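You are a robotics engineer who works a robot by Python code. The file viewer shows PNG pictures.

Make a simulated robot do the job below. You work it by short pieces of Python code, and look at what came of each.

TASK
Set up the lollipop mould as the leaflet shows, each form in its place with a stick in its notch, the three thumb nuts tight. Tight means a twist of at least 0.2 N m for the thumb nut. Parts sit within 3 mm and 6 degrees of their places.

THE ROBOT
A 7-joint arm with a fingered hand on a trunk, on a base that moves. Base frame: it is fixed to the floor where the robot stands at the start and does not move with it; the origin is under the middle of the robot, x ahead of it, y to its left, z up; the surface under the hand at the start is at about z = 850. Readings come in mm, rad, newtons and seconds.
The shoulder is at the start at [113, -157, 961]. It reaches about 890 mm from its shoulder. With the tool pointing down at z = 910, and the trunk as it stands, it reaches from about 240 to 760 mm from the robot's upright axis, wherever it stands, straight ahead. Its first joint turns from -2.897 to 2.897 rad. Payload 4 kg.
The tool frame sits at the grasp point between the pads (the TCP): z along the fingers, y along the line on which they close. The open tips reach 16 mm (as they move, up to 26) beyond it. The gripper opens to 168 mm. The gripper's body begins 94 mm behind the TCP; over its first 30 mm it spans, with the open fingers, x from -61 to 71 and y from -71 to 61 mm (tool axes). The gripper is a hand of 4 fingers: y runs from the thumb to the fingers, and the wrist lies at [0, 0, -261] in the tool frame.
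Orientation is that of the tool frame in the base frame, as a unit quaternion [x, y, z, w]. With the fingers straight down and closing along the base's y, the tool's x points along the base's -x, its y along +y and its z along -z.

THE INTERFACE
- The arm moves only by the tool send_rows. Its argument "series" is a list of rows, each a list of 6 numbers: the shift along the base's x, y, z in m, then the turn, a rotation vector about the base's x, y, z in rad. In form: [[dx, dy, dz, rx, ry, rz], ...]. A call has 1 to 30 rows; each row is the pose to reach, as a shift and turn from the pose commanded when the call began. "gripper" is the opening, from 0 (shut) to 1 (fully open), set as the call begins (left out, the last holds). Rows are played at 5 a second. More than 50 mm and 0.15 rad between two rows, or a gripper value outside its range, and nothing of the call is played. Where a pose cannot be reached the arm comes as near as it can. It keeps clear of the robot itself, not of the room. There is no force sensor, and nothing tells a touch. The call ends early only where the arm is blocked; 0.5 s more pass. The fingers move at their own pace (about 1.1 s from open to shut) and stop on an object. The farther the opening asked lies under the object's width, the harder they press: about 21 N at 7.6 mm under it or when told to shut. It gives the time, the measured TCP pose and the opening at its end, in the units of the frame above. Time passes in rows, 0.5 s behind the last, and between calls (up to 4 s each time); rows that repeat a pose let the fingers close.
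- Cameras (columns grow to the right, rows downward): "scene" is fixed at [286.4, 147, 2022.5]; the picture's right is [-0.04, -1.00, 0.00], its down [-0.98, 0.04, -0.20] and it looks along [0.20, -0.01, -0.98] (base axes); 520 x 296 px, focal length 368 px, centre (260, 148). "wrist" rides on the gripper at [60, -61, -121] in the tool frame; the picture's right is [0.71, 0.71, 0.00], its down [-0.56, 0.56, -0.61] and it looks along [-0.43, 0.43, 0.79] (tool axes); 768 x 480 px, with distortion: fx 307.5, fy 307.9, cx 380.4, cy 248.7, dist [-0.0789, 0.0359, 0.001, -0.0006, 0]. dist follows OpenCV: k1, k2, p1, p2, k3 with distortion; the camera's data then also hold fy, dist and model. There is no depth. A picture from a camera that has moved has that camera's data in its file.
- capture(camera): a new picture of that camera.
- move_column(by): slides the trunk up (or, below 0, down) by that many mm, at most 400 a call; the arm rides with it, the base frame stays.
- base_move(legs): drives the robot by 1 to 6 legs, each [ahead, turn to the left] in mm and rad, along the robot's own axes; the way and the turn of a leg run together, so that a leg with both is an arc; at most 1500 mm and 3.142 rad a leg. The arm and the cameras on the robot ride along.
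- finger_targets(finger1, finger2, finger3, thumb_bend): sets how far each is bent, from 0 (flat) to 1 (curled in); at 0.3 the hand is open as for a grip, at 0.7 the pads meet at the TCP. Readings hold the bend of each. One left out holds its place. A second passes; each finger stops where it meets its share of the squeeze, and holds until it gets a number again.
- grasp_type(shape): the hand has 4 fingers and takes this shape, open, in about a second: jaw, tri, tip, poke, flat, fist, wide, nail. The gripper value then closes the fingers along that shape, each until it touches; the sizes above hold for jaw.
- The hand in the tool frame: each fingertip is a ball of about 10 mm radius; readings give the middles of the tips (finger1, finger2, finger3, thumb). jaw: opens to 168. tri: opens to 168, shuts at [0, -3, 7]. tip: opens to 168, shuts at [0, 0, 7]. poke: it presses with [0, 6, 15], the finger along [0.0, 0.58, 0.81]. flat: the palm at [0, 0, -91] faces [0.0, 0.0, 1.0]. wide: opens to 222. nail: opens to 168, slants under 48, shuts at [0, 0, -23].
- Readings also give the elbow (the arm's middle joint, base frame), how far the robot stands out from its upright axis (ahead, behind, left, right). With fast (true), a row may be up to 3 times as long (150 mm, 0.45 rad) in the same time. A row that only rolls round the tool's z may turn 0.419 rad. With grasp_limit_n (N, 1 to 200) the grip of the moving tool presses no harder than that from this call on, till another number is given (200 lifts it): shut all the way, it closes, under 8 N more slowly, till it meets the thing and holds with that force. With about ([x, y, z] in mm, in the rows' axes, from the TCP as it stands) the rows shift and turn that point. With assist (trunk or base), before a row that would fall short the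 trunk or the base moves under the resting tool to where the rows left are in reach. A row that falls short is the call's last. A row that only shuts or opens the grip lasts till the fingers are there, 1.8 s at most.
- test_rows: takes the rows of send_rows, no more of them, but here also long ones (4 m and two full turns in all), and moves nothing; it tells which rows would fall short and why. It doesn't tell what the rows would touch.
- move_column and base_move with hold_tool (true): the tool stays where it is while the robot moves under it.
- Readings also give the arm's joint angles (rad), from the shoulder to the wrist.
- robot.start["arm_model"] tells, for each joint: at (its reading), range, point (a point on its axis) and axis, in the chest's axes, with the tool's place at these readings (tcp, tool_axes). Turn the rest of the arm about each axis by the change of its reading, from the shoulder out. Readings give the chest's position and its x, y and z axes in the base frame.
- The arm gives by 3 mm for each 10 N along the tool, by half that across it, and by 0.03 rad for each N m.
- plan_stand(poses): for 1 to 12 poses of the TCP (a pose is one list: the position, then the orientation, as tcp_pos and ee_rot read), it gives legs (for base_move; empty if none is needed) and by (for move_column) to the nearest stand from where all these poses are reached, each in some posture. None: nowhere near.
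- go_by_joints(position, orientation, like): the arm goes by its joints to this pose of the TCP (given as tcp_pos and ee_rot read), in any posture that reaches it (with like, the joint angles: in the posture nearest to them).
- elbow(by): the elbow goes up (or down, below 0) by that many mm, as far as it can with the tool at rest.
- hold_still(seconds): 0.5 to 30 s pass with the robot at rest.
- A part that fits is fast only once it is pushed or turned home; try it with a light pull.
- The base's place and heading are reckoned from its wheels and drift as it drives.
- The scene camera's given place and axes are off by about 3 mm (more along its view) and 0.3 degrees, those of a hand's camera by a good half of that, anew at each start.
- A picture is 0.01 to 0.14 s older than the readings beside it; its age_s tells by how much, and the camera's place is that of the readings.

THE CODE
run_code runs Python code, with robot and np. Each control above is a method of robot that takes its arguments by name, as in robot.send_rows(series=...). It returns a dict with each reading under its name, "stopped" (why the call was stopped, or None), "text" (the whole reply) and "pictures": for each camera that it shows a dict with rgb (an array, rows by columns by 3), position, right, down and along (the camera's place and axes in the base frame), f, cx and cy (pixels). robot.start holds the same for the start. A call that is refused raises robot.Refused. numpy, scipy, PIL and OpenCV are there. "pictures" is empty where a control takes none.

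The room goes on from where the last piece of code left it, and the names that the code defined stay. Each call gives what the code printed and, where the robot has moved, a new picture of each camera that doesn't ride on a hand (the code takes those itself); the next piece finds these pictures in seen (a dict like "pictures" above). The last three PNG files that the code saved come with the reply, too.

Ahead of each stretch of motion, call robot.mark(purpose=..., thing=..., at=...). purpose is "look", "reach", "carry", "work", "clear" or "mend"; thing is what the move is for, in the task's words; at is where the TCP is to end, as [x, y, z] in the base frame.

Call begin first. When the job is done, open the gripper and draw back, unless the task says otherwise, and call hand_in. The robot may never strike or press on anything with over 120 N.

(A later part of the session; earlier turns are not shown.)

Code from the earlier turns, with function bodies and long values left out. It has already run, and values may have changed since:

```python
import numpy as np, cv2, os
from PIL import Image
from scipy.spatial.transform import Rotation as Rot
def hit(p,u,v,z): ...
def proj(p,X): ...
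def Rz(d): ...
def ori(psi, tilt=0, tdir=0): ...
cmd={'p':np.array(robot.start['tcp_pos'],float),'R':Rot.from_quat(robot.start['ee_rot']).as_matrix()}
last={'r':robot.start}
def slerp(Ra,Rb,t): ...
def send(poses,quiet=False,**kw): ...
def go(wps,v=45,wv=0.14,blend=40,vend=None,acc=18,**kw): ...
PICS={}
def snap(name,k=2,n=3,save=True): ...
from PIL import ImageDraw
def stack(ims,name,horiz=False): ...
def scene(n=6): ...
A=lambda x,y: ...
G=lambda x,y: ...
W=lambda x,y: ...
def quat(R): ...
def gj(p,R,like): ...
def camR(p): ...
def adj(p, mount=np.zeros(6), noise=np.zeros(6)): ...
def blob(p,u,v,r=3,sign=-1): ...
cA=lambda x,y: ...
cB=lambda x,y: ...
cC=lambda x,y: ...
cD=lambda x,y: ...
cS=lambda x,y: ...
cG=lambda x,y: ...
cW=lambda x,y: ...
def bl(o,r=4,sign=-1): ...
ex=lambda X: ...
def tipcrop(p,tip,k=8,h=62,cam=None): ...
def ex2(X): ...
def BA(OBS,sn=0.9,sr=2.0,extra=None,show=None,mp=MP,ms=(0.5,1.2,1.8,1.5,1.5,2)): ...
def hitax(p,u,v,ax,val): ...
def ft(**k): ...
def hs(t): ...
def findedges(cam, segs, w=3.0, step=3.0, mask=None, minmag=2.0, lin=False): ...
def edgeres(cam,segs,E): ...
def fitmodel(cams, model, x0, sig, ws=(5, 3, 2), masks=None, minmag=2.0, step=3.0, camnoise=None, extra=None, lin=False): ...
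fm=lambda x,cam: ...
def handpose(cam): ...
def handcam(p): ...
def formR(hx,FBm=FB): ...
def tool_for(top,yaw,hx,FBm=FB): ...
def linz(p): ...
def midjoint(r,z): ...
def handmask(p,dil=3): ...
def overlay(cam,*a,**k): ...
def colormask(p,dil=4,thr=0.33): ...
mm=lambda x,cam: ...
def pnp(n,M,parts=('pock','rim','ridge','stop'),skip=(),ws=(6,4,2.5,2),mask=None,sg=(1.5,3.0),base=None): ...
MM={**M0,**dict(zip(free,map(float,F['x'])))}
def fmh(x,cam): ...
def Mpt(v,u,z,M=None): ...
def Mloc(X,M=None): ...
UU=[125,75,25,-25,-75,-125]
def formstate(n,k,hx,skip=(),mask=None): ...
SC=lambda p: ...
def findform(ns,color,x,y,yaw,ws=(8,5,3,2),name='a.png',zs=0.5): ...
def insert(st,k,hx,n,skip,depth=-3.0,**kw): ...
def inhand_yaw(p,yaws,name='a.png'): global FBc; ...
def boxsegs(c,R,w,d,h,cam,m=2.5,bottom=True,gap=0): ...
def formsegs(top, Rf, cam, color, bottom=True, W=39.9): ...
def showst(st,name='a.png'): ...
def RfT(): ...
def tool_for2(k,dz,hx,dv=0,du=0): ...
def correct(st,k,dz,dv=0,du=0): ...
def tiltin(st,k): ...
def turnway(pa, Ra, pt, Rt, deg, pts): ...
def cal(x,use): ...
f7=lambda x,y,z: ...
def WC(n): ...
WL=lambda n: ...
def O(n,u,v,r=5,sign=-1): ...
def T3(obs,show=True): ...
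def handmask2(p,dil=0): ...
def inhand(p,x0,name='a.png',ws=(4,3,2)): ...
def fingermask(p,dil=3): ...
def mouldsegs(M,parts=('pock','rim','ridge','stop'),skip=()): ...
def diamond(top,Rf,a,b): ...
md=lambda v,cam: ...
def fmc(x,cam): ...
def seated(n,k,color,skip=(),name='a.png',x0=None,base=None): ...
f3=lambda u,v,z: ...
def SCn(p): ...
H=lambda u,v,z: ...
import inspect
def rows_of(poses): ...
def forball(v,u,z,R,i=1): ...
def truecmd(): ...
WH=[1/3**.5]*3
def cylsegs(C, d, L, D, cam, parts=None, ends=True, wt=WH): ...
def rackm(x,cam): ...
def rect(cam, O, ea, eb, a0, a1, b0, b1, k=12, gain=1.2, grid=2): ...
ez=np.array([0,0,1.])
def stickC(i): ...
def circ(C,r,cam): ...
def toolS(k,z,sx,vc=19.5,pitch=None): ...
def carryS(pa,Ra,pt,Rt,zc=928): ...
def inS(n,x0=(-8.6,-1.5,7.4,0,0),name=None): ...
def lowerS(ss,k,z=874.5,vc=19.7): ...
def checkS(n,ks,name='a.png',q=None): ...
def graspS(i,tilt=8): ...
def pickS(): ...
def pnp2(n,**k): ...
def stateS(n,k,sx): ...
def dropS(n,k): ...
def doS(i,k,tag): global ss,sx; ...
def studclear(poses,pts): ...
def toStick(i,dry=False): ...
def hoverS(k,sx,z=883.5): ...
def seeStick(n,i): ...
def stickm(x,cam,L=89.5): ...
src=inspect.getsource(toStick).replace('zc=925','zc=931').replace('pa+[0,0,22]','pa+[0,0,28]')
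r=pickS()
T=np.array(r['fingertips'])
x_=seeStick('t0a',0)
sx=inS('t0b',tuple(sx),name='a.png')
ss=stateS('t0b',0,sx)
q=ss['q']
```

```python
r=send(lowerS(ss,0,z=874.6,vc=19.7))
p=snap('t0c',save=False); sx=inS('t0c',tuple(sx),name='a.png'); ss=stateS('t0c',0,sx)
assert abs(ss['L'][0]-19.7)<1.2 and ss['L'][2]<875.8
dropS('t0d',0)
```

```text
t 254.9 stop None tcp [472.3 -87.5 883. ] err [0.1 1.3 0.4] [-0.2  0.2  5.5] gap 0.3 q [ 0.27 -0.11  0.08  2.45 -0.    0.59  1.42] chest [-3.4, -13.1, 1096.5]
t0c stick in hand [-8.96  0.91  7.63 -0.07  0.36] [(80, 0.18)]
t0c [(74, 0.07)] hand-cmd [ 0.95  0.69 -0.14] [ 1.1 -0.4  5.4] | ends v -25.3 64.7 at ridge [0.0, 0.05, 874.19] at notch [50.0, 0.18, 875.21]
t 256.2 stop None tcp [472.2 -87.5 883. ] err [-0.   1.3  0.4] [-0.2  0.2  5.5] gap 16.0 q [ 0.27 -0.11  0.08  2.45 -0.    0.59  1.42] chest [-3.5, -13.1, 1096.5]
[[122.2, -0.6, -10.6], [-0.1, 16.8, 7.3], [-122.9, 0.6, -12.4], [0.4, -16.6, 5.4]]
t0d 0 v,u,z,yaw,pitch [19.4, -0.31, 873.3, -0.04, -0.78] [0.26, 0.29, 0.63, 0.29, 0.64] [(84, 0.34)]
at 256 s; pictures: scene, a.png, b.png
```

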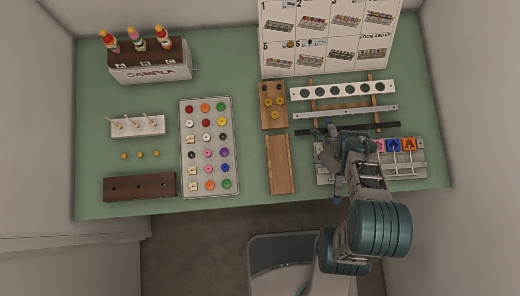

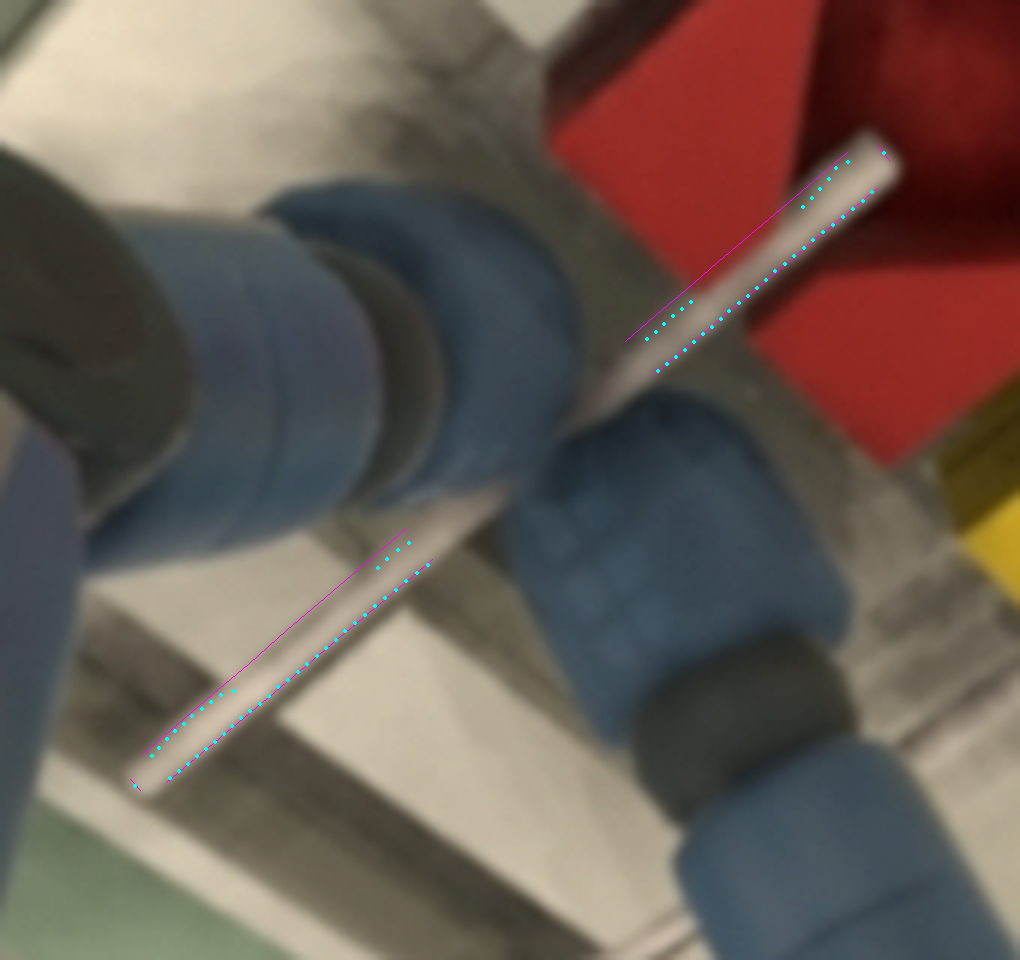

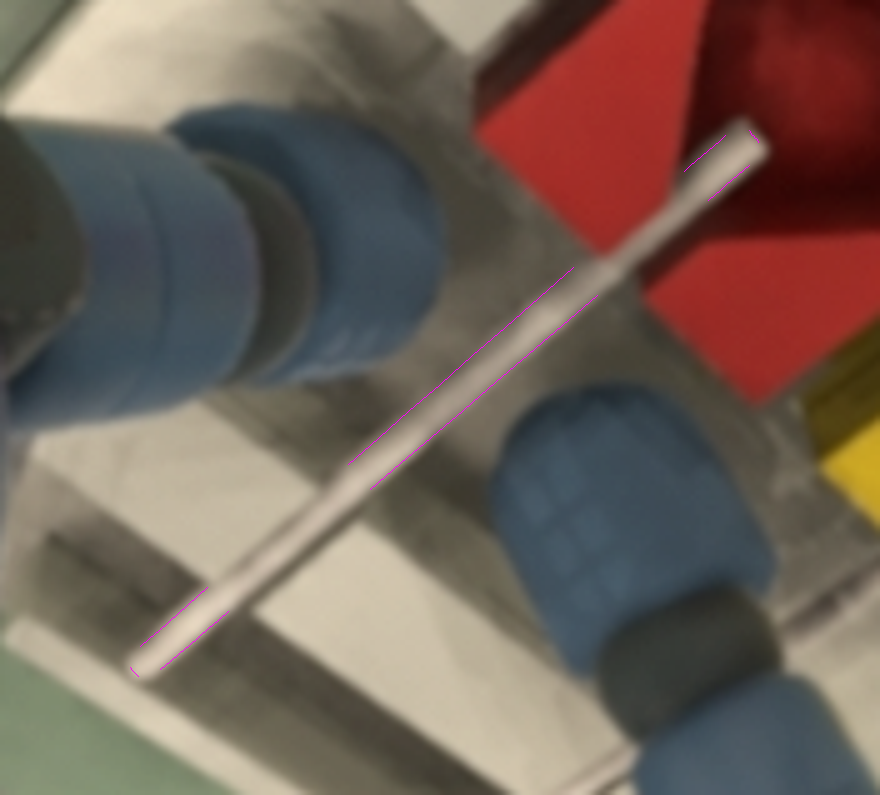

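```python
CAMS={}
for n in ('s2','s4','s9','s14','t2','t1','t0','s6','s8','s11','s13','t3b','t3d','t2b','t2d','t1b','t1d','t0b'):
    q=pnp2(n); CAMS[n]=q['cams'][0]; print(n,q['rms'],q['cn'].round(1))
ims=[]
for n,u in (('s6',0),('s11',0),('t3b',0),('t2b',0),('t2b',158.5),('t1b',158.5),('t3b',158.5),('t0',158.5),('t1',158.5),('s2',158.5),('s6',-158.5),('s8',-158.5)):
    c=CAMS[n]; uv=proj(c,[Mpt(0,u,905),Mpt(0,u,876)]); m=uv.mean(0).round().astype(int); print(n,u,uv.round(1).tolist())
    a=np.pad(c['srgb'],((60,60),(60,60),(0,0)))
    im=Image.fromarray(a[m[1]+10:m[1]+110,m[0]+10:m[0]+110]).resize((400,400),Image.BICUBIC); d=ImageDraw.Draw(im)
    for w in (uv-m+50+.5)*4: d.line([w[0]-4,w[1],w[0]+4,w[1]],fill=(255,0,0)); d.line([w[0],w[1]-4,w[0],w[1]+4],fill=(255,0,0))
    d.text((4,4),f'{n} {u}',fill=(255,255,0)); ims.append(im)
o=Image.new('RGB',(1600,1200))
for i,im in enumerate(ims): o.paste(im,(400*(i%4),400*(i//4)))
o.save('a.png')
```

```text
s2 [(72, 0.29)] [[-0.4  0.1 -0.8 -0.1 -0.8  3.4]]
s4 [(137, 0.16)] [[-1.1  0.7 -0.3 -2.4 -0.5  4.2]]
s9 [(126, 0.16)] [[-0.7 -0.3 -0.6 -1.8 -0.2  5.3]]
s14 [(97, 0.17)] [[-0.3 -0.5  0.5  3.1  0.3  5.2]]
t2 [(27, 0.18)] [[ 0.7  0.   0.   0.1 -0.4  3.9]]
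t1 [(0, 0)] [[0. 0. 0. 0. 0. 0.]]
t0 [(0, 0)] [[0. 0. 0. 0. 0. 0.]]
s6 [(218, 0.16)] [[ 1.   0.8  0.3 -0.8 -2.1  6.1]]
s8 [(218, 0.13)] [[1.3 0.5 0.3 2.4 0.4 4.6]]
s11 [(265, 0.17)] [[ 0.9  0.4  0.8 -2.8 -2.1  5.4]]
s13 [(267, 0.15)] [[ 1.3  0.2  0.2 -0.5 -0.9  4. ]]
t3b [(275, 0.18)] [[ 0.7  0.4  0.7 -1.  -1.7  5.5]]
t3d [(283, 0.16)] [[ 0.5  0.8  0.1 -0.5 -1.4  4.8]]
t2b [(175, 0.13)] [[ 0.9  1.   1.3  1.7 -2.7  4.6]]
t2d [(186, 0.15)] [[ 0.8  0.4  0.2  0.8 -0.4  5.8]]
t1b [(81, 0.09)] [[ 0.  -0.8 -0.2  2.9  0.4  3.9]]
t1d [(93, 0.08)] [[ 0.5  0.4  0.8  1.3 -0.9  3.4]]
t0b [(71, 0.12)] [[ 1.   0.1  0.   2.  -0.6  2.7]]
s6 0 [[20.7, 67.2], [96.5, 61.4]]
s11 0 [[184.2, 179.8], [215.4, 153.0]]
t3b 0 [[292.7, 254.7], [304.3, 220.5]]
t2b 0 [[373.9, 307.3], [373.6, 270.6]]
t2b 158.5 [[-12.6, 46.7], [76.5, 47.6]]
t1b 158.5 [[160.0, 168.3], [196.3, 143.4]]
t3b 158.5 [[-1043.8, -565.7], [-278.3, -201.7]]
t0 158.5 [[266.9, 411.4], [282.6, 373.5]]
t1 158.5 [[224.1, 390.5], [244.9, 353.3]]
s2 158.5 [[17.4, 270.8], [76.2, 240.9]]
s6 -158.5 [[381.6, 313.2], [380.3, 276.3]]
s8 -158.5 [[384.9, 327.1], [383.4, 286.8]]
at 256 s; pictures: a.png
```

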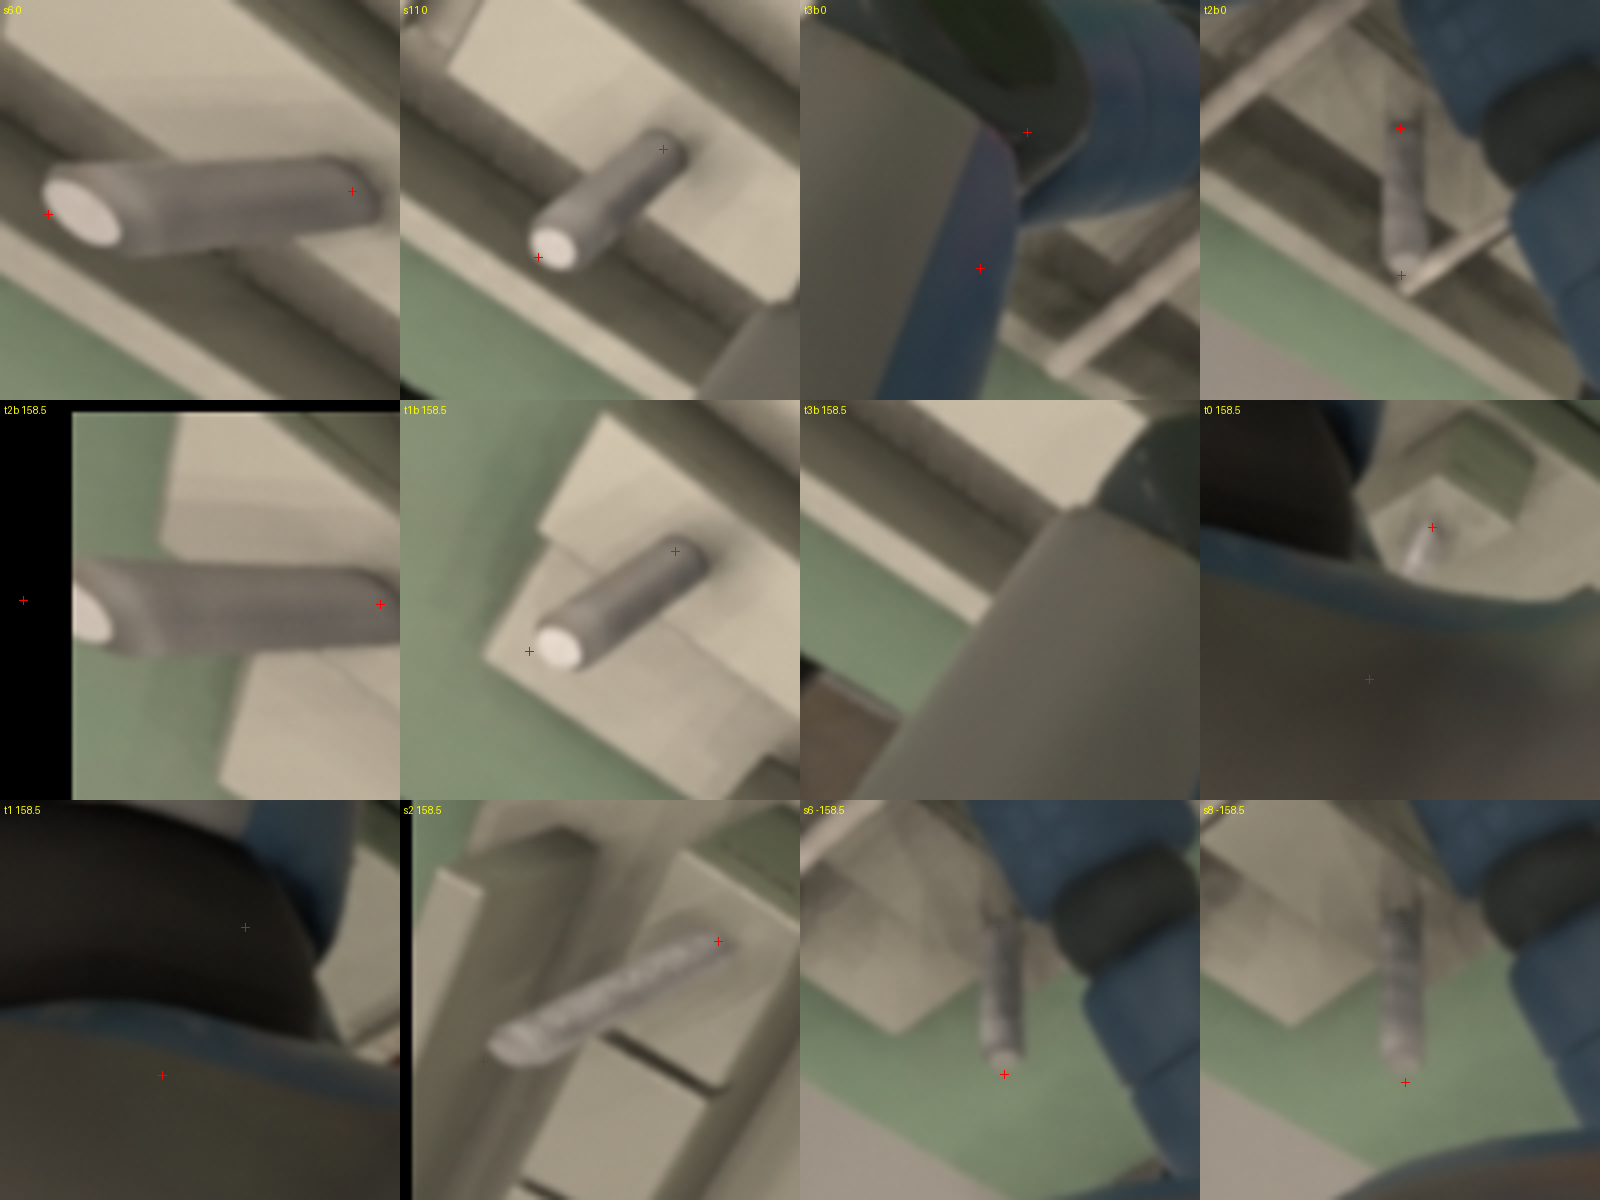

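```python
MM['x']-=0.9; MM['y']-=0.4; MM['yaw']-=0.27
ev=Rz(MM['yaw'])[:,0]; eu=Rz(MM['yaw'])[:,1]
for n in ('s4','s9','s6','s8','s11','s13','t3b','t3d','t2b','t2d','t1b','t1d','t0b'):
    q=pnp2(n); CAMS[n]=q['cams'][0]; print(n,q['cn'].round(1),end=' ')
def ringsegs(C,r,n=16,wt=None,sign=1,R_=np.eye(3),sel=None):
    a=np.linspace(0,2*np.pi,n+1); k=1/np.cos(np.pi/n)**0.667; P=C+r*k*(np.outer(np.cos(a),R_[:,0])+np.outer(np.sin(a),R_[:,1])); out=[]
    for i in range(n):
        m=(P[i]+P[i+1])/2; w=wt
        if sel is not None and not sel(m-C): w=[0,0,0]
        out.append((P[i],P[i+1]) if w is None else (P[i],P[i+1],w,sign*(C-m)))
    return out
def studm(u0):
    def md(x,cam):
        B=Mpt(x[0],u0+x[1],0); v=cam['position']-B; n=np.cross(ez,v); n/=np.linalg.norm(n)
        return [(B+s*n*x[3]/2+878*ez,B+s*n*x[3]/2+898*ez) for s in(1,-1)]+ringsegs(B+x[2]*ez,x[4]/2,12,WH)
    return md
print()
for u0,ns in ((0,['s6','s8','s11','s13','t2b','t2d','t3d']),(158.5,['t1b','t1d','t2b','t2d','s4','s9']),(-158.5,['s6','s8'])):
    f=fitmodel([CAMS[n] for n in ns],studm(u0),[0,0,902.3,6,4],[1,2,2 if u0>-1 else 0.2,0.5,0.5],ws=(4,3,2),masks=[handmask(PICS[n],1) for n in ns],step=1.5,minmag=1.5)
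    print(u0,f['x'].round(2),f['sd'].round(2),f['rms'])
```

```text
s4 [[-0.5  0.1 -0.4 -2.8 -0.7 -0.2]] s9 [[-0.2 -0.6 -0.7 -2.3 -0.5  1.1]] s6 [[-0.1  0.3  0.4 -2.4 -2.   2.6]] s8 [[0.1 0.2 0.3 0.4 1.1 1.5]] s11 [[ 0.  -0.1  0.8 -3.8 -1.6  1.6]] s13 [[ 0.4 -0.2  0.1 -2.  -0.2  0.5]] t3b [[-0.  -0.2  0.7 -1.9 -1.4  1.6]] t3d [[-0.2  0.3  0.  -1.8 -0.8  1.1]] t2b [[ 0.5  0.7  1.2 -0.5 -2.4  1.6]] t2d [[ 0.3 -0.1  0.1 -0.7  0.   2.3]] t1b [[-0.1 -1.1  0.   1.3  0.6  1.3]] t1d [[ 0.1 -0.   0.6 -0.3 -0.7  1. ]] t0b [[ 0.8 -0.2  0.   0.7 -0.4  1. ]] 
0 [ 3.100e-01 -1.400e-01  9.029e+02  5.890e+00  3.890e+00] [0.03 0.02 0.05 0.02 0.05] [(90, 0.17), (76, 0.12), (48, 0.24), (55, 0.23), (43, 0.67), (46, 0.21), (17, 0.23)]
158.5 [ 2.4000e-01 -5.0000e-01  9.0275e+02  5.9000e+00  3.7500e+00] [0.03 0.03 0.05 0.02 0.07] [(53, 1.42), (58, 0.19), (79, 0.12), (61, 0.07), (46, 0.45), (59, 1.23)]
-158.5 [-7.0000e-02 -2.4000e-01  9.0229e+02  6.1100e+00  3.3700e+00] [0.18 0.19 0.2  0.09 0.14] [(38, 0.13), (43, 0.27)]
at 256 s; pictures: none, as the robot has not moved
```

```python
go([(cmd['p']+[0,0,30],cmd['R']),(cmd['p']+[22,-14,56],Rz(-8)@cmd['R'])],v=30,vend=18)
r=robot.grasp_type(shape='jaw'); last['r']=r; print(r['fingertips'],r['finger_gap'])
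ph=np.array([579,-151.5,912.]); Rh=ori(-225+2.1)
robot.mark(purpose='reach',thing='dark strip',at=[579.,-151.5,873.])
r=go([(np.array([565,-143,938.]),slerp(cmd['R'],Rh,0.85)),(ph,Rh)],v=30,wv=0.12,blend=20,vend=8,gripper=0.27,grasp_limit_n=10)
print(r['fingertips'],r['bend'])
p=snap('d0')
```

```text
t 257.5 stop None tcp [ 494.8 -101.3  938.1] err [ 0.6  1.5 -0.5] [1.9 4.  1.1] gap 16.0 q [ 0.26 -0.06  0.    2.28 -0.    0.84  1.52] chest [-3.4, -13.2, 1096.5]
[[93.5, -0.5, 6.0], [-0.6, 91.2, 6.3], [-95.6, -0.4, 6.2], [-0.2, -92.0, 6.8]] 167.0
t 260.5 stop None tcp [ 579.9 -150.9  911.6] err [ 0.9  0.6 -0.4] [ 0.  -0.   4.1] gap 46.0 q [0.21 0.1  0.39 1.87 0.   0.89 2.03] chest [-3.6, -13.1, 1096.5]
[[34.6, 0.7, 7.1], [0.2, 33.3, 7.0], [-34.3, -0.3, 6.9], [0.0, -32.1, 6.5]] [0.58, 0.58, 0.58, 0.59]
at 260 s; pictures: scene, d0.png
```

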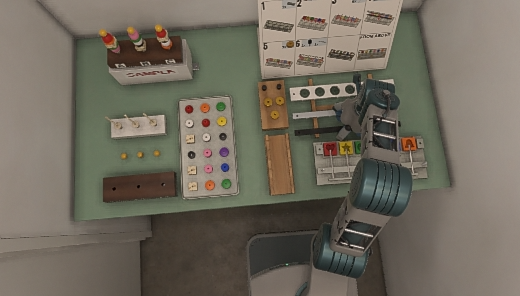

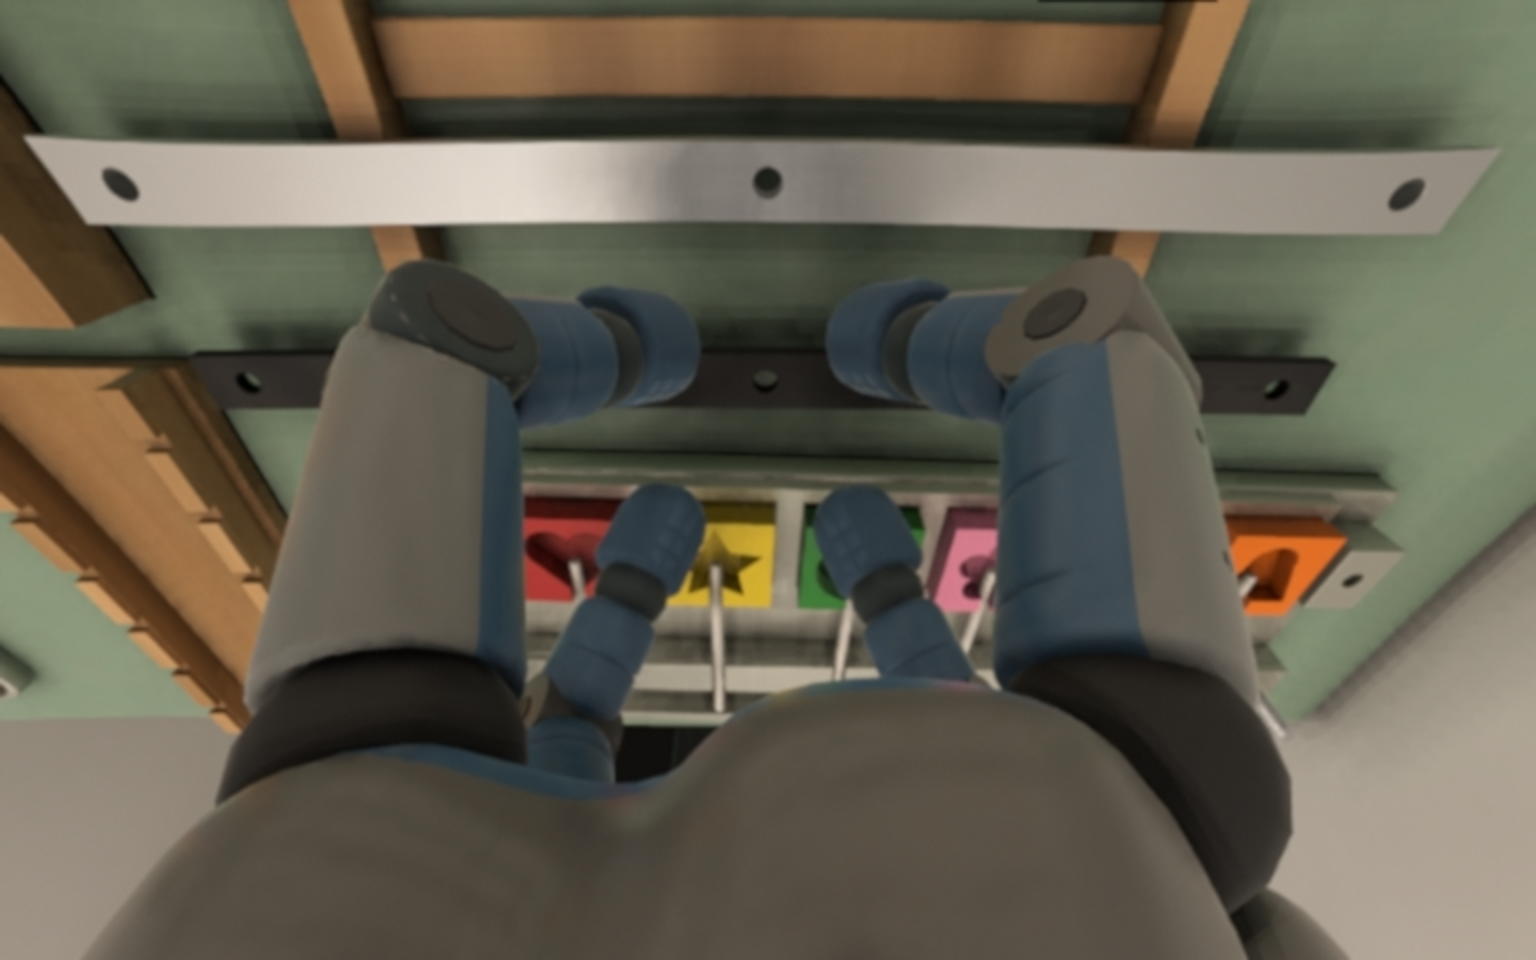

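```python
def barsegs(C,Rb,cam,W,L,TH,DH,SP,light,holes=(1,0,-1),cut=0):
    # C: middle of the top face; Rb columns: across, along, up. light: brighter than its surroundings
    a,b,n=Rb.T; out=[]; sg=1 if light else -1; v=cam['position']-C
    ys=[(-L/2+2,-L/4),(-L/4,-cut-0.1),(cut+0.1,L/4),(L/4,L/2-2)]
    for s in(1,-1):
        near=(v@a*s>W/2); dz=TH if (near and not light) else 0
        for y0,y1 in ys: out.append((C+s*a*W/2+b*y0-dz*n,C+s*a*W/2+b*y1-dz*n,WH,-s*a*sg))
    for s in(1,-1):
        near=(v@b*s>L/2); dz=TH if (near and not light) else 0
        out.append((C+s*b*L/2-a*(W/2-2)-dz*n,C+s*b*L/2+a*(W/2-2)-dz*n,WH,-s*b*sg))
    for k in holes:
        H=C+k*SP*b; vv=cam['position']-H; vv=vv-n*(vv@n); vv/=np.linalg.norm(vv)
        if light: out+=ringsegs(H,DH/2,12,WH,-1,Rb)
        else: out+=ringsegs(H,DH/2,12,WH,1,Rb,sel=lambda m:m@vv>0.3*DH/2)+ringsegs(H-TH*n,DH/2,12,WH,1,Rb,sel=lambda m:m@vv<-0.5*DH/2 and k==0)
    return out
c=WL('d0'); mk=handmask(PICS['d0'],1)
mdG=lambda x,cam:barsegs(np.array(x[:3]),Rz(x[3])@Rot.from_rotvec(np.radians([x[8],0,0])).as_matrix(),cam,x[4],x[5],6,x[6],x[7],True)
f=fitmodel([c],mdG,[634.5,-150,871,2.2,20,340,7,158.3,0],[3,3,3,2,3,8,1,0.1,1],ws=(8,4,3,2),masks=[mk],step=2); print(f['x'].round(2).tolist(),f['sd'].round(2),f['rms']); GB=f['x'].copy()
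a=overlay(c,mdG(f['x'],c),E=f['E'][0],box=(0,55,768,130),k=2,gain=1.2)
mdD=lambda x,cam:barsegs(np.array(x[:3]),Rz(x[3])@Rot.from_rotvec(np.radians([x[8],0,0])).as_matrix(),cam,x[4],x[5],x[9],x[6],x[7],False)
f=fitmodel([c],mdD,[578.5,-152,868,2.2,GB[4],GB[5],GB[6],158.3,GB[8],3],[3,3,3,2,2,3,1,0.1,1,1.5],ws=(6,4,3,2),masks=[mk],step=2,minmag=0.3); print(f['x'].round(2).tolist(),f['sd'].round(2),f['rms']); DS=f['x'].copy()
ims=[overlay(c,mdD(f['x'],c),E=f['E'][0],box=(u-40,165,u+40,220),k=6,gain=3.0) for u in (128,382,635)]
stack(ims,'b.png',horiz=True); a.save('a.png')
```

```text
[632.94, -151.4, 870.83, 2.06, 17.93, 344.56, 7.21, 158.3, -0.05] [0.02 0.07 0.12 0.01 0.02 0.27 0.06 0.1  0.02] [(799, 0.07)]
[579.26, -149.93, 870.35, 2.12, 18.06, 345.14, 6.48, 158.3, -0.13, 4.19] [0.28 0.6  0.46 0.09 0.53 0.99 0.63 0.1  0.19 1.14] [(235, 0.11)]
at 260 s; pictures: b.png, a.png
```

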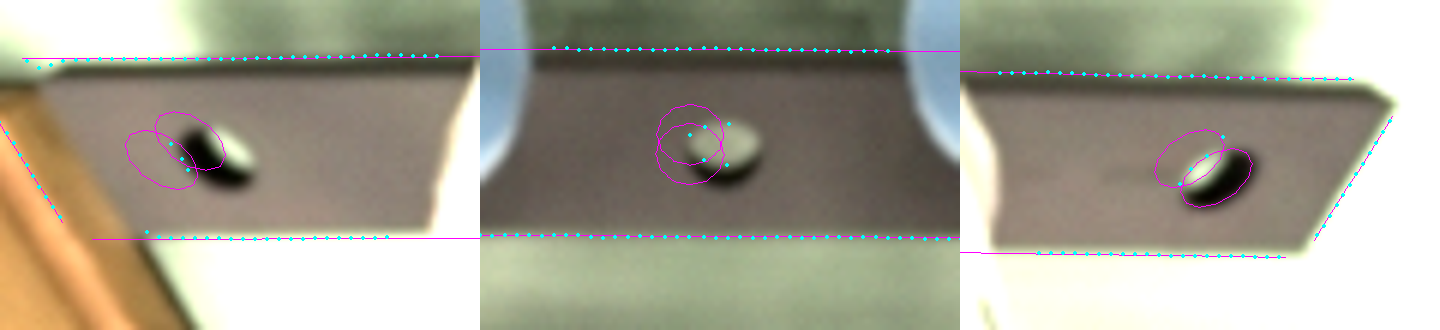

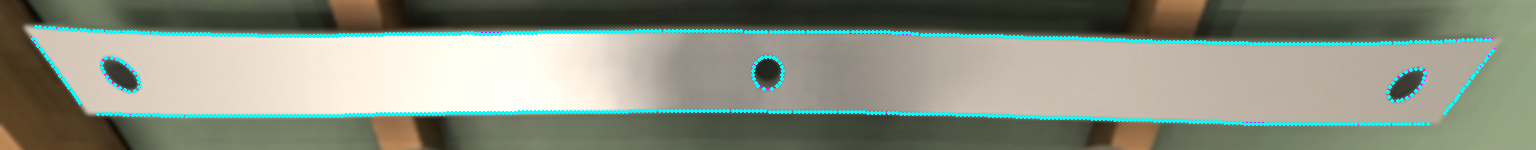

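```python
def barsegs(C,Rb,cam,W,L,TH,DH,SP,light,holes=(1,0,-1),ends=(1,-1),edges=True):
    a,b,n=Rb.T; out=[]; sg=1 if light else -1; v=cam['position']-C
    ys=[(-L/2+4,-L/4),(-L/4,0),(0,L/4),(L/4,L/2-8)]
    for s in((1,-1) if edges else ()):
        near=(v@a*s>W/2); dz=TH if (near and not light) else 0
        for y0,y1 in ys: out.append((C+s*a*W/2+b*y0-dz*n,C+s*a*W/2+b*y1-dz*n,WH,-s*a*sg))
    for s in ends:
        out.append((C+s*b*L/2-a*(W/2-2),C+s*b*L/2+a*(W/2-2),WH,-s*b*sg))
    for k in holes:
        H=C+k*SP*b; vv=cam['position']-H; vv=vv-n*(vv@n); vv/=np.linalg.norm(vv)
        if light: out+=ringsegs(H,DH/2,12,WH,-1,Rb)
        else: out+=ringsegs(H,DH/2,12,WH,1,Rb,sel=lambda m:m@vv>0.45*DH/2)+ringsegs(H,DH/2,12,WH,-1,Rb,sel=lambda m:m@vv<-0.3*DH/2)
    return out
c=WC('d0')
mdD=lambda x,cam:barsegs(np.array(x[:3]),Rz(x[3])@Rot.from_rotvec(np.radians([x[8],0,0])).as_matrix(),cam,x[4],x[5],x[9],x[6],x[7],False,ends=(-1,))
f=fitmodel([c],mdD,[578,-153,867.8,2.1,18,344.6,7.2,158.3,0,3],[3,3,3,2,1,1,0.5,0.05,1,1.5],ws=(3,2,2),masks=[mk],step=1.5,minmag=1); print(f['x'].round(2).tolist(),f['sd'].round(2),f['rms']); DS=f['x'].copy()
ims=[overlay(c,mdD(f['x'],c),E=f['E'][0],box=(u-40,165,u+40,220),k=6,gain=3.0) for u in (128,382,635)]
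stack(ims,'b.png',horiz=True)
L_=Mloc(hit(c,700,245.5,862)); print('base far edge',L_, Mloc(hit(c,382,228,850)))
```

```text
[577.85, -153.37, 867.27, 2.07, 18.1, 344.98, 7.23, 158.3, -0.04, 4.22] [0.12 0.15 0.13 0.03 0.17 0.38 0.12 0.05 0.06 0.39] [(300, 0.1)]
base far edge [  95.51067696 -172.77764534  862.        ] [ 94.18618979  58.91248803 850.        ]
at 260 s; pictures: b.png
```

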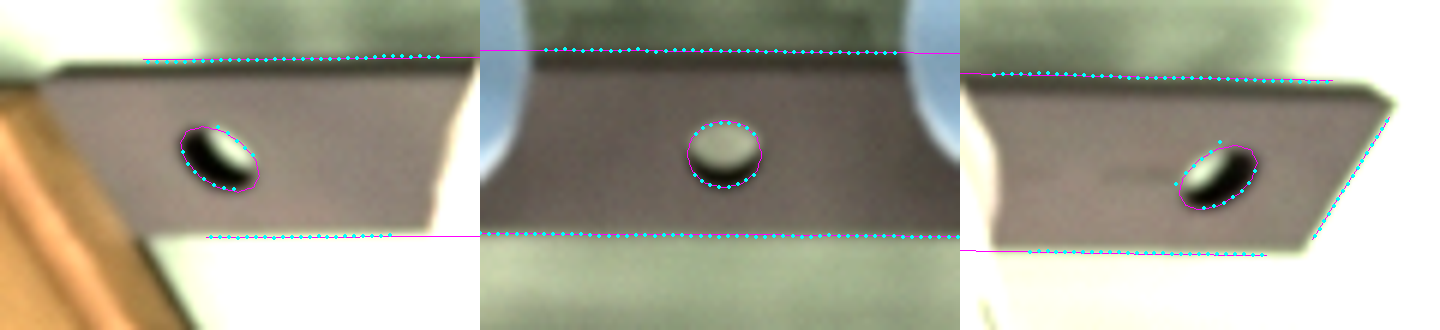

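```python
pg=np.array([DS[0]-0.3,DS[1]-0.3,872.9]); Rg=ori(-225+DS[3]-0.1)
r=go([(pg+[0,0,12],Rg),(pg,Rg)],v=16,blend=8,vend=4); print(r['fingertips'])
r=send([(cmd['p'].copy(),cmd['R'])],gripper=0.0,grasp_limit_n=10); print(r['fingertips'],r['bend'])
p=snap('d1')
```

```text
t 261.9 stop None tcp [ 578.1 -152.7  872.3] err [ 0.6  1.  -0.6] [-1.1  2.6  8.1] gap 43.4 q [0.21 0.1  0.47 1.9  0.   0.77 2.02] chest [-3.4, -13.1, 1096.5]
[[31.8, 0.4, 7.6], [-0.1, 32.9, 7.1], [-31.9, -0.1, 7.0], [0.0, -32.1, 6.5]]
t 263.0 stop None tcp [ 578.2 -152.8  872.4] err [ 0.7  0.9 -0.5] [-1.1  2.6  6.3] gap 27.1 q [0.21 0.1  0.47 1.9  0.   0.77 2.02] chest [-3.4, -13.2, 1096.5]
[[21.6, 0.0, 6.3], [-0.6, 24.2, 6.8], [-24.0, 0.3, 7.0], [-0.3, -21.3, 6.5]] [0.64, 0.63, 0.63, 0.64]
at 263 s; pictures: scene, d1.png
```

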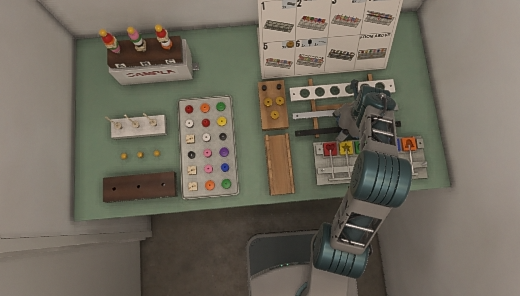

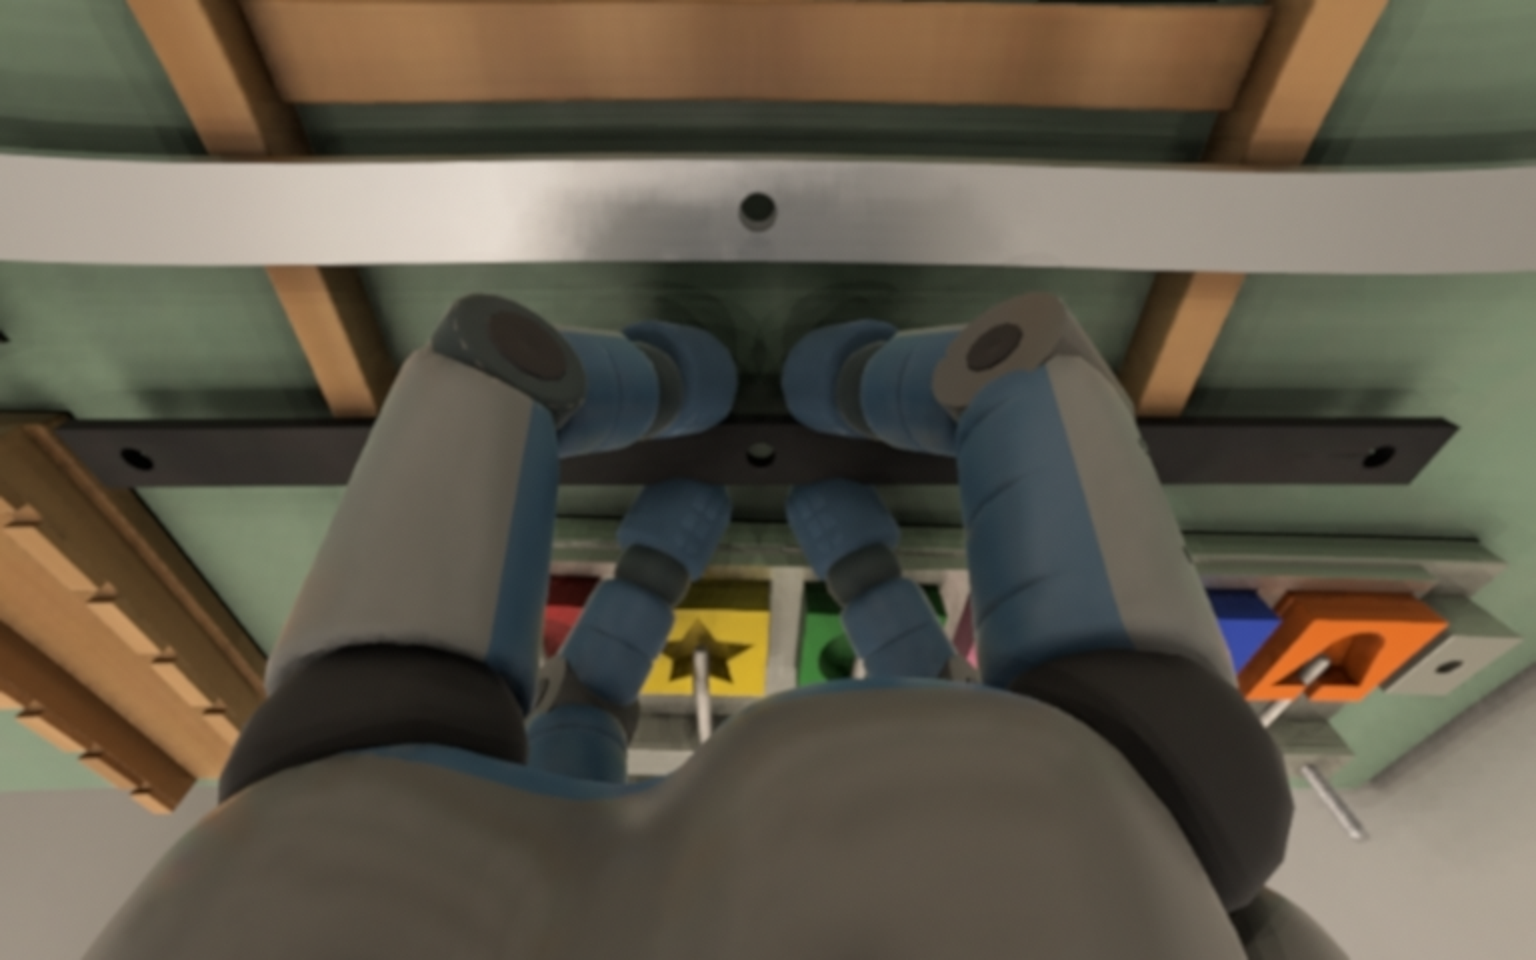

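```python
RB0=ori(-225).T
def barpose(x): return RB0@np.array(x[:3]),RB0@Rot.from_rotvec(np.radians(x[3:6])).as_matrix()
def inB(n,x0,light=False,TH=4.0,name='b.png',ws=(4,3,2),ends=(-1,),edges=True):
    p=PICS[n]; c=handcam(p); c=linz(c) if light else c
    md=lambda x,cam:barsegs(*barpose(x),cam,18.0 if light else 18.1,344.7,TH,7.2,158.3,light,ends=ends,edges=edges)
    f=fitmodel([c],md,x0,[3,3,3,2,3,2],ws=ws,masks=[handmask(p,0)],step=1.5,minmag=1)
    print(n,'bar in hand',f['x'].round(2).tolist(),f['sd'].round(2).tolist(),f['rms'])
    if name:
        C,Rb=barpose(f['x']); ims=[]
        for k in(1,0,-1):
            u,v=proj(c,C+k*158.3*Rb[:,1])[0].round().astype(int); ims.append(overlay(c,md(f['x'],c),E=f['E'][0],box=(max(0,u-42),v-32,min(768,u+42),v+42),k=6,gain=1.2 if light else 2.2))
        stack(ims,name,horiz=True)
    return f['x']
bx=inB('d1',[-0.8,-0.5,-5.4,0,0,-0.3])
def toolB(bx,ztop,dv=0.2,du=-0.25):
    C,Rb=barpose(bx); Rt=Rz(MM['yaw'])@Rb.T; return Mpt(dv,du,ztop)-Rt@C,Rt
pt,Rt=toolB(bx,911.3); print(pt)
```

```text
d1 bar in hand [-1.0, -0.63, -4.62, 0.11, -0.28, 0.2] [0.04, 0.14, 0.06, 0.04, 0.23, 0.03] [(462, 0.07)]
[ 446.89045782 -214.50566262  915.9118877 ]
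at 263 s; pictures: b.png
```

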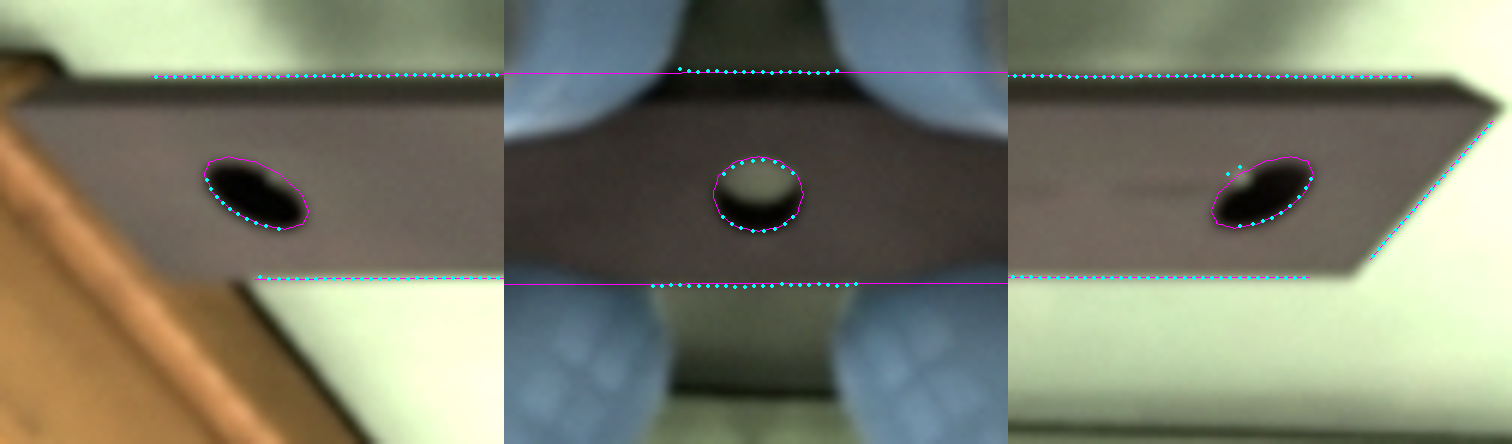

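```python
def barsegs(C,Rb,cam,W,L,TH,DH,SP,light,holes=(1,0,-1),ends=(1,-1),edges=True):
    a,b,n=Rb.T; out=[]; sg=1 if light else -1; v=cam['position']-C
    ys=[(-L/2+4,-L/4),(-L/4,0),(0,L/4),(L/4,L/2-8)]
    for s in((1,-1) if edges else ()):
        near=(v@a*s>W/2); dz=TH if (near and not light) else 0
        for y0,y1 in ys: out.append((C+s*a*W/2+b*y0-dz*n,C+s*a*W/2+b*y1-dz*n,WH,-s*a*sg))
    for s in ends:
        out.append((C+s*b*L/2-a*(W/2-2),C+s*b*L/2+a*(W/2-2),WH,-s*b*sg))
    for k in holes:
        H=C+k*SP*b; vv=cam['position']-H; vv=vv-n*(vv@n); vv/=np.linalg.norm(vv)
        if light: out+=ringsegs(H,DH/2,12,WH,-1,Rb)
        elif k: out+=ringsegs(H,DH/2,12,WH,-1,Rb,sel=lambda m:m@vv<0.6*DH/2)
        else: out+=ringsegs(H,DH/2,12,WH,1,Rb,sel=lambda m:m@vv>0.45*DH/2)+ringsegs(H,DH/2,12,WH,-1,Rb,sel=lambda m:m@vv<-0.3*DH/2)
    return out
bx=inB('d1',list(bx),name=None)
pt,Rt=toolB(bx,911.3); pt=pt-[0.3,0.3,0.2]; Rt=Rz(-0.2)@Rt
robot.mark(purpose='carry',thing='dark strip',at=[float(x) for x in pt-[0,0,22]])
pa,Ra=cmd['p'].copy(),cmd['R'].copy()
w=[(pa+[0,0,30],Ra),(np.r_[pa[:2]+0.25*(pt-pa)[:2],929],slerp(Ra,Rt,0.2)),(np.r_[pt[:2],929],Rt),(pt,Rt)]
r=go(w,v=26,blend=14,vend=3,acc=4); print(r['fingertips'])
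p=snap('d2'); bx=inB('d2',list(bx),ends=(1,-1))
```

```text
d1 bar in hand [-1.0, -0.63, -4.62, 0.11, -0.29, 0.2] [0.04, 0.13, 0.06, 0.04, 0.22, 0.03] [(472, 0.08)]
t 266.3 stop None tcp [ 445.4 -215.4  915.4] err [-1.2 -0.6 -0.3] [ 1.7 -0.6  7.5] gap 25.8 q [0.4  0.15 0.05 2.31 0.   0.78 1.81] chest [-4.8, -14.2, 1095.7]
[[20.8, 0.0, 6.7], [-0.2, 25.1, 5.8], [-24.0, 0.3, 7.0], [0.0, -20.6, 7.1]]
d2 bar in hand [-0.37, -0.33, -3.34, -0.62, -1.96, 0.08] [0.03, 0.15, 0.04, 0.04, 0.2, 0.03] [(498, 0.12)]
at 266 s; pictures: scene, d2.png, b.png
```

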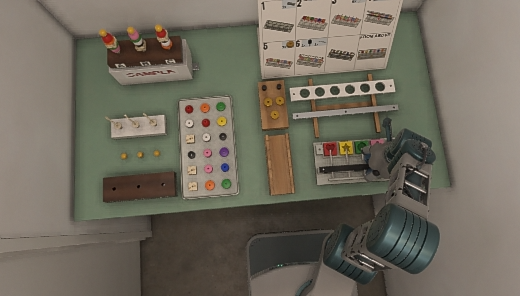

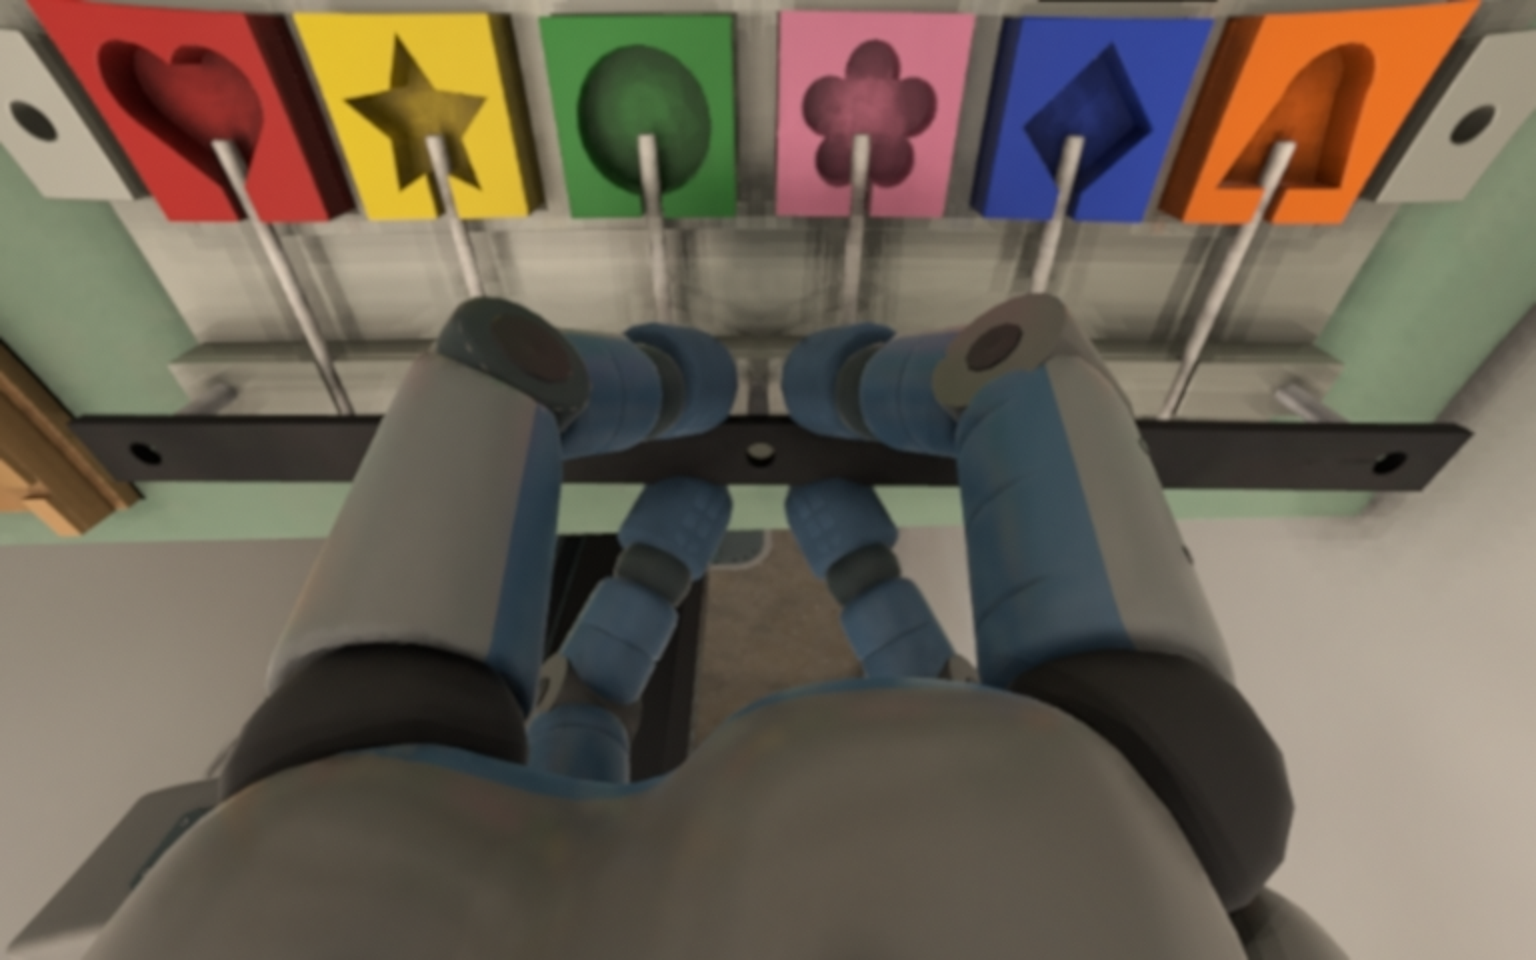

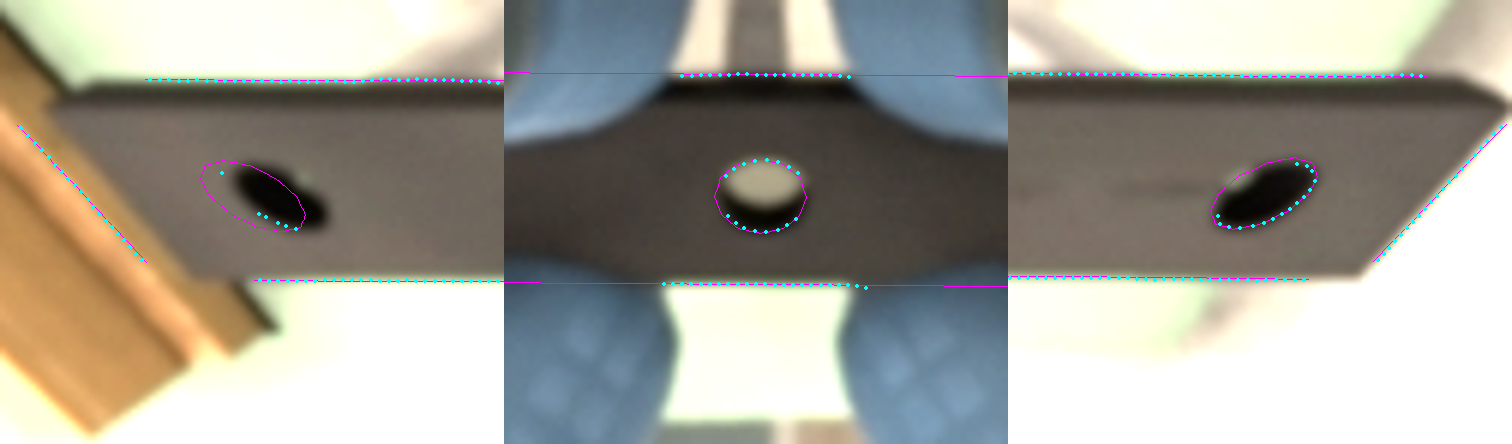

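```python
bx=inB('d2',[-1,-0.6,-4.6,-1.0,-0.3,0.1],ends=(-1,))
COLS=['red','yellow','green','pink','blue','orange']
def landm(x,cam,studs=True,ridge=True,forms=True,posts=True,zs=(878,898),tips=True):
    out=mouldsegs(MM,('ridge','stop')) if ridge else []
    R_=Rz(MM['yaw'])
    if forms:
        for k in range(6): out+=formsegs(Mpt(67+x[2*k],UU[k]+x[2*k+1],x[12]),R_@Rz(x[22+k]),cam,COLS[k],bottom=False,W=x[19])
    if posts:
        for j in range(2): out+=ringsegs(Mpt(x[13+2*j],x[14+2*j],x[17]),x[18]/2,12,WH,-1)
    if studs:
        for u0 in (1,0,-1):
            B=Mpt(0.2,x[20]+u0*x[21],0); v=cam['position']-B; n=np.cross(ez,v); n/=np.linalg.norm(n)
            out+=[(B+s*n*2.95+zs[0]*ez,B+s*n*2.95+zs[1]*ez) for s in(1,-1)]
            if tips: out+=ringsegs(B+902.85*ez,1.93,8,WH)
    return out
def heldmask(n,C,Rb,W,L,TH,dil=3):
    c=handcam(PICS[n]); m=np.zeros((480,768),np.uint8); ts=np.linspace(-L/2,L/2,30)
    for t0,t1 in zip(ts[:-1],ts[1:]):
        P=[C+Rb@[s*W/2,t,z] for s in(1,-1) for t in(t0,t1) for z in(0,-TH)]; uv=proj(c,P); cv2.fillConvexPoly(m,cv2.convexHull(np.clip(uv,-999,1999).round().astype(np.int32)),1)
    return cv2.dilate(m,np.ones((2*dil+1,2*dil+1),np.uint8))>0
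for n,u in (('t0b',160),('s6',-160),('s8',-160)):
    c=CAMS[n]; print(n,proj(c,Mpt(67,u,879)))
c=CAMS['t0b']; print(Mloc(hit(c,388.5,110.5,879)),Mloc(hit(c,388.5,110.5,884))); c=WC('d2'); print(Mloc(hit(c,16.5,60,879)),Mloc(hit(c,16.5,60,884)),Mloc(hit(c,736,62,879)),Mloc(hit(c,736,62,884)))
```

```text
d2 bar in hand [-1.03, -0.56, -4.42, -0.93, -0.95, 0.28] [0.04, 0.12, 0.06, 0.04, 0.21, 0.02] [(479, 0.07)]
t0b [[386.74401729 111.14720655]]
s6 [[476.07426639 212.3903323 ]]
s8 [[484.47546689 219.8911259 ]]
[ 67.69123948 159.67338035 879.        ] [ 68.29239286 160.5971452  884.        ]
[ 67.31988387 160.02388145 879.        ] [ 67.84125484 154.89675594 884.        ] [  67.24649238 -160.35651081  879.        ] [  67.77020489 -155.26191516  884.        ]
at 266 s; pictures: b.png
```

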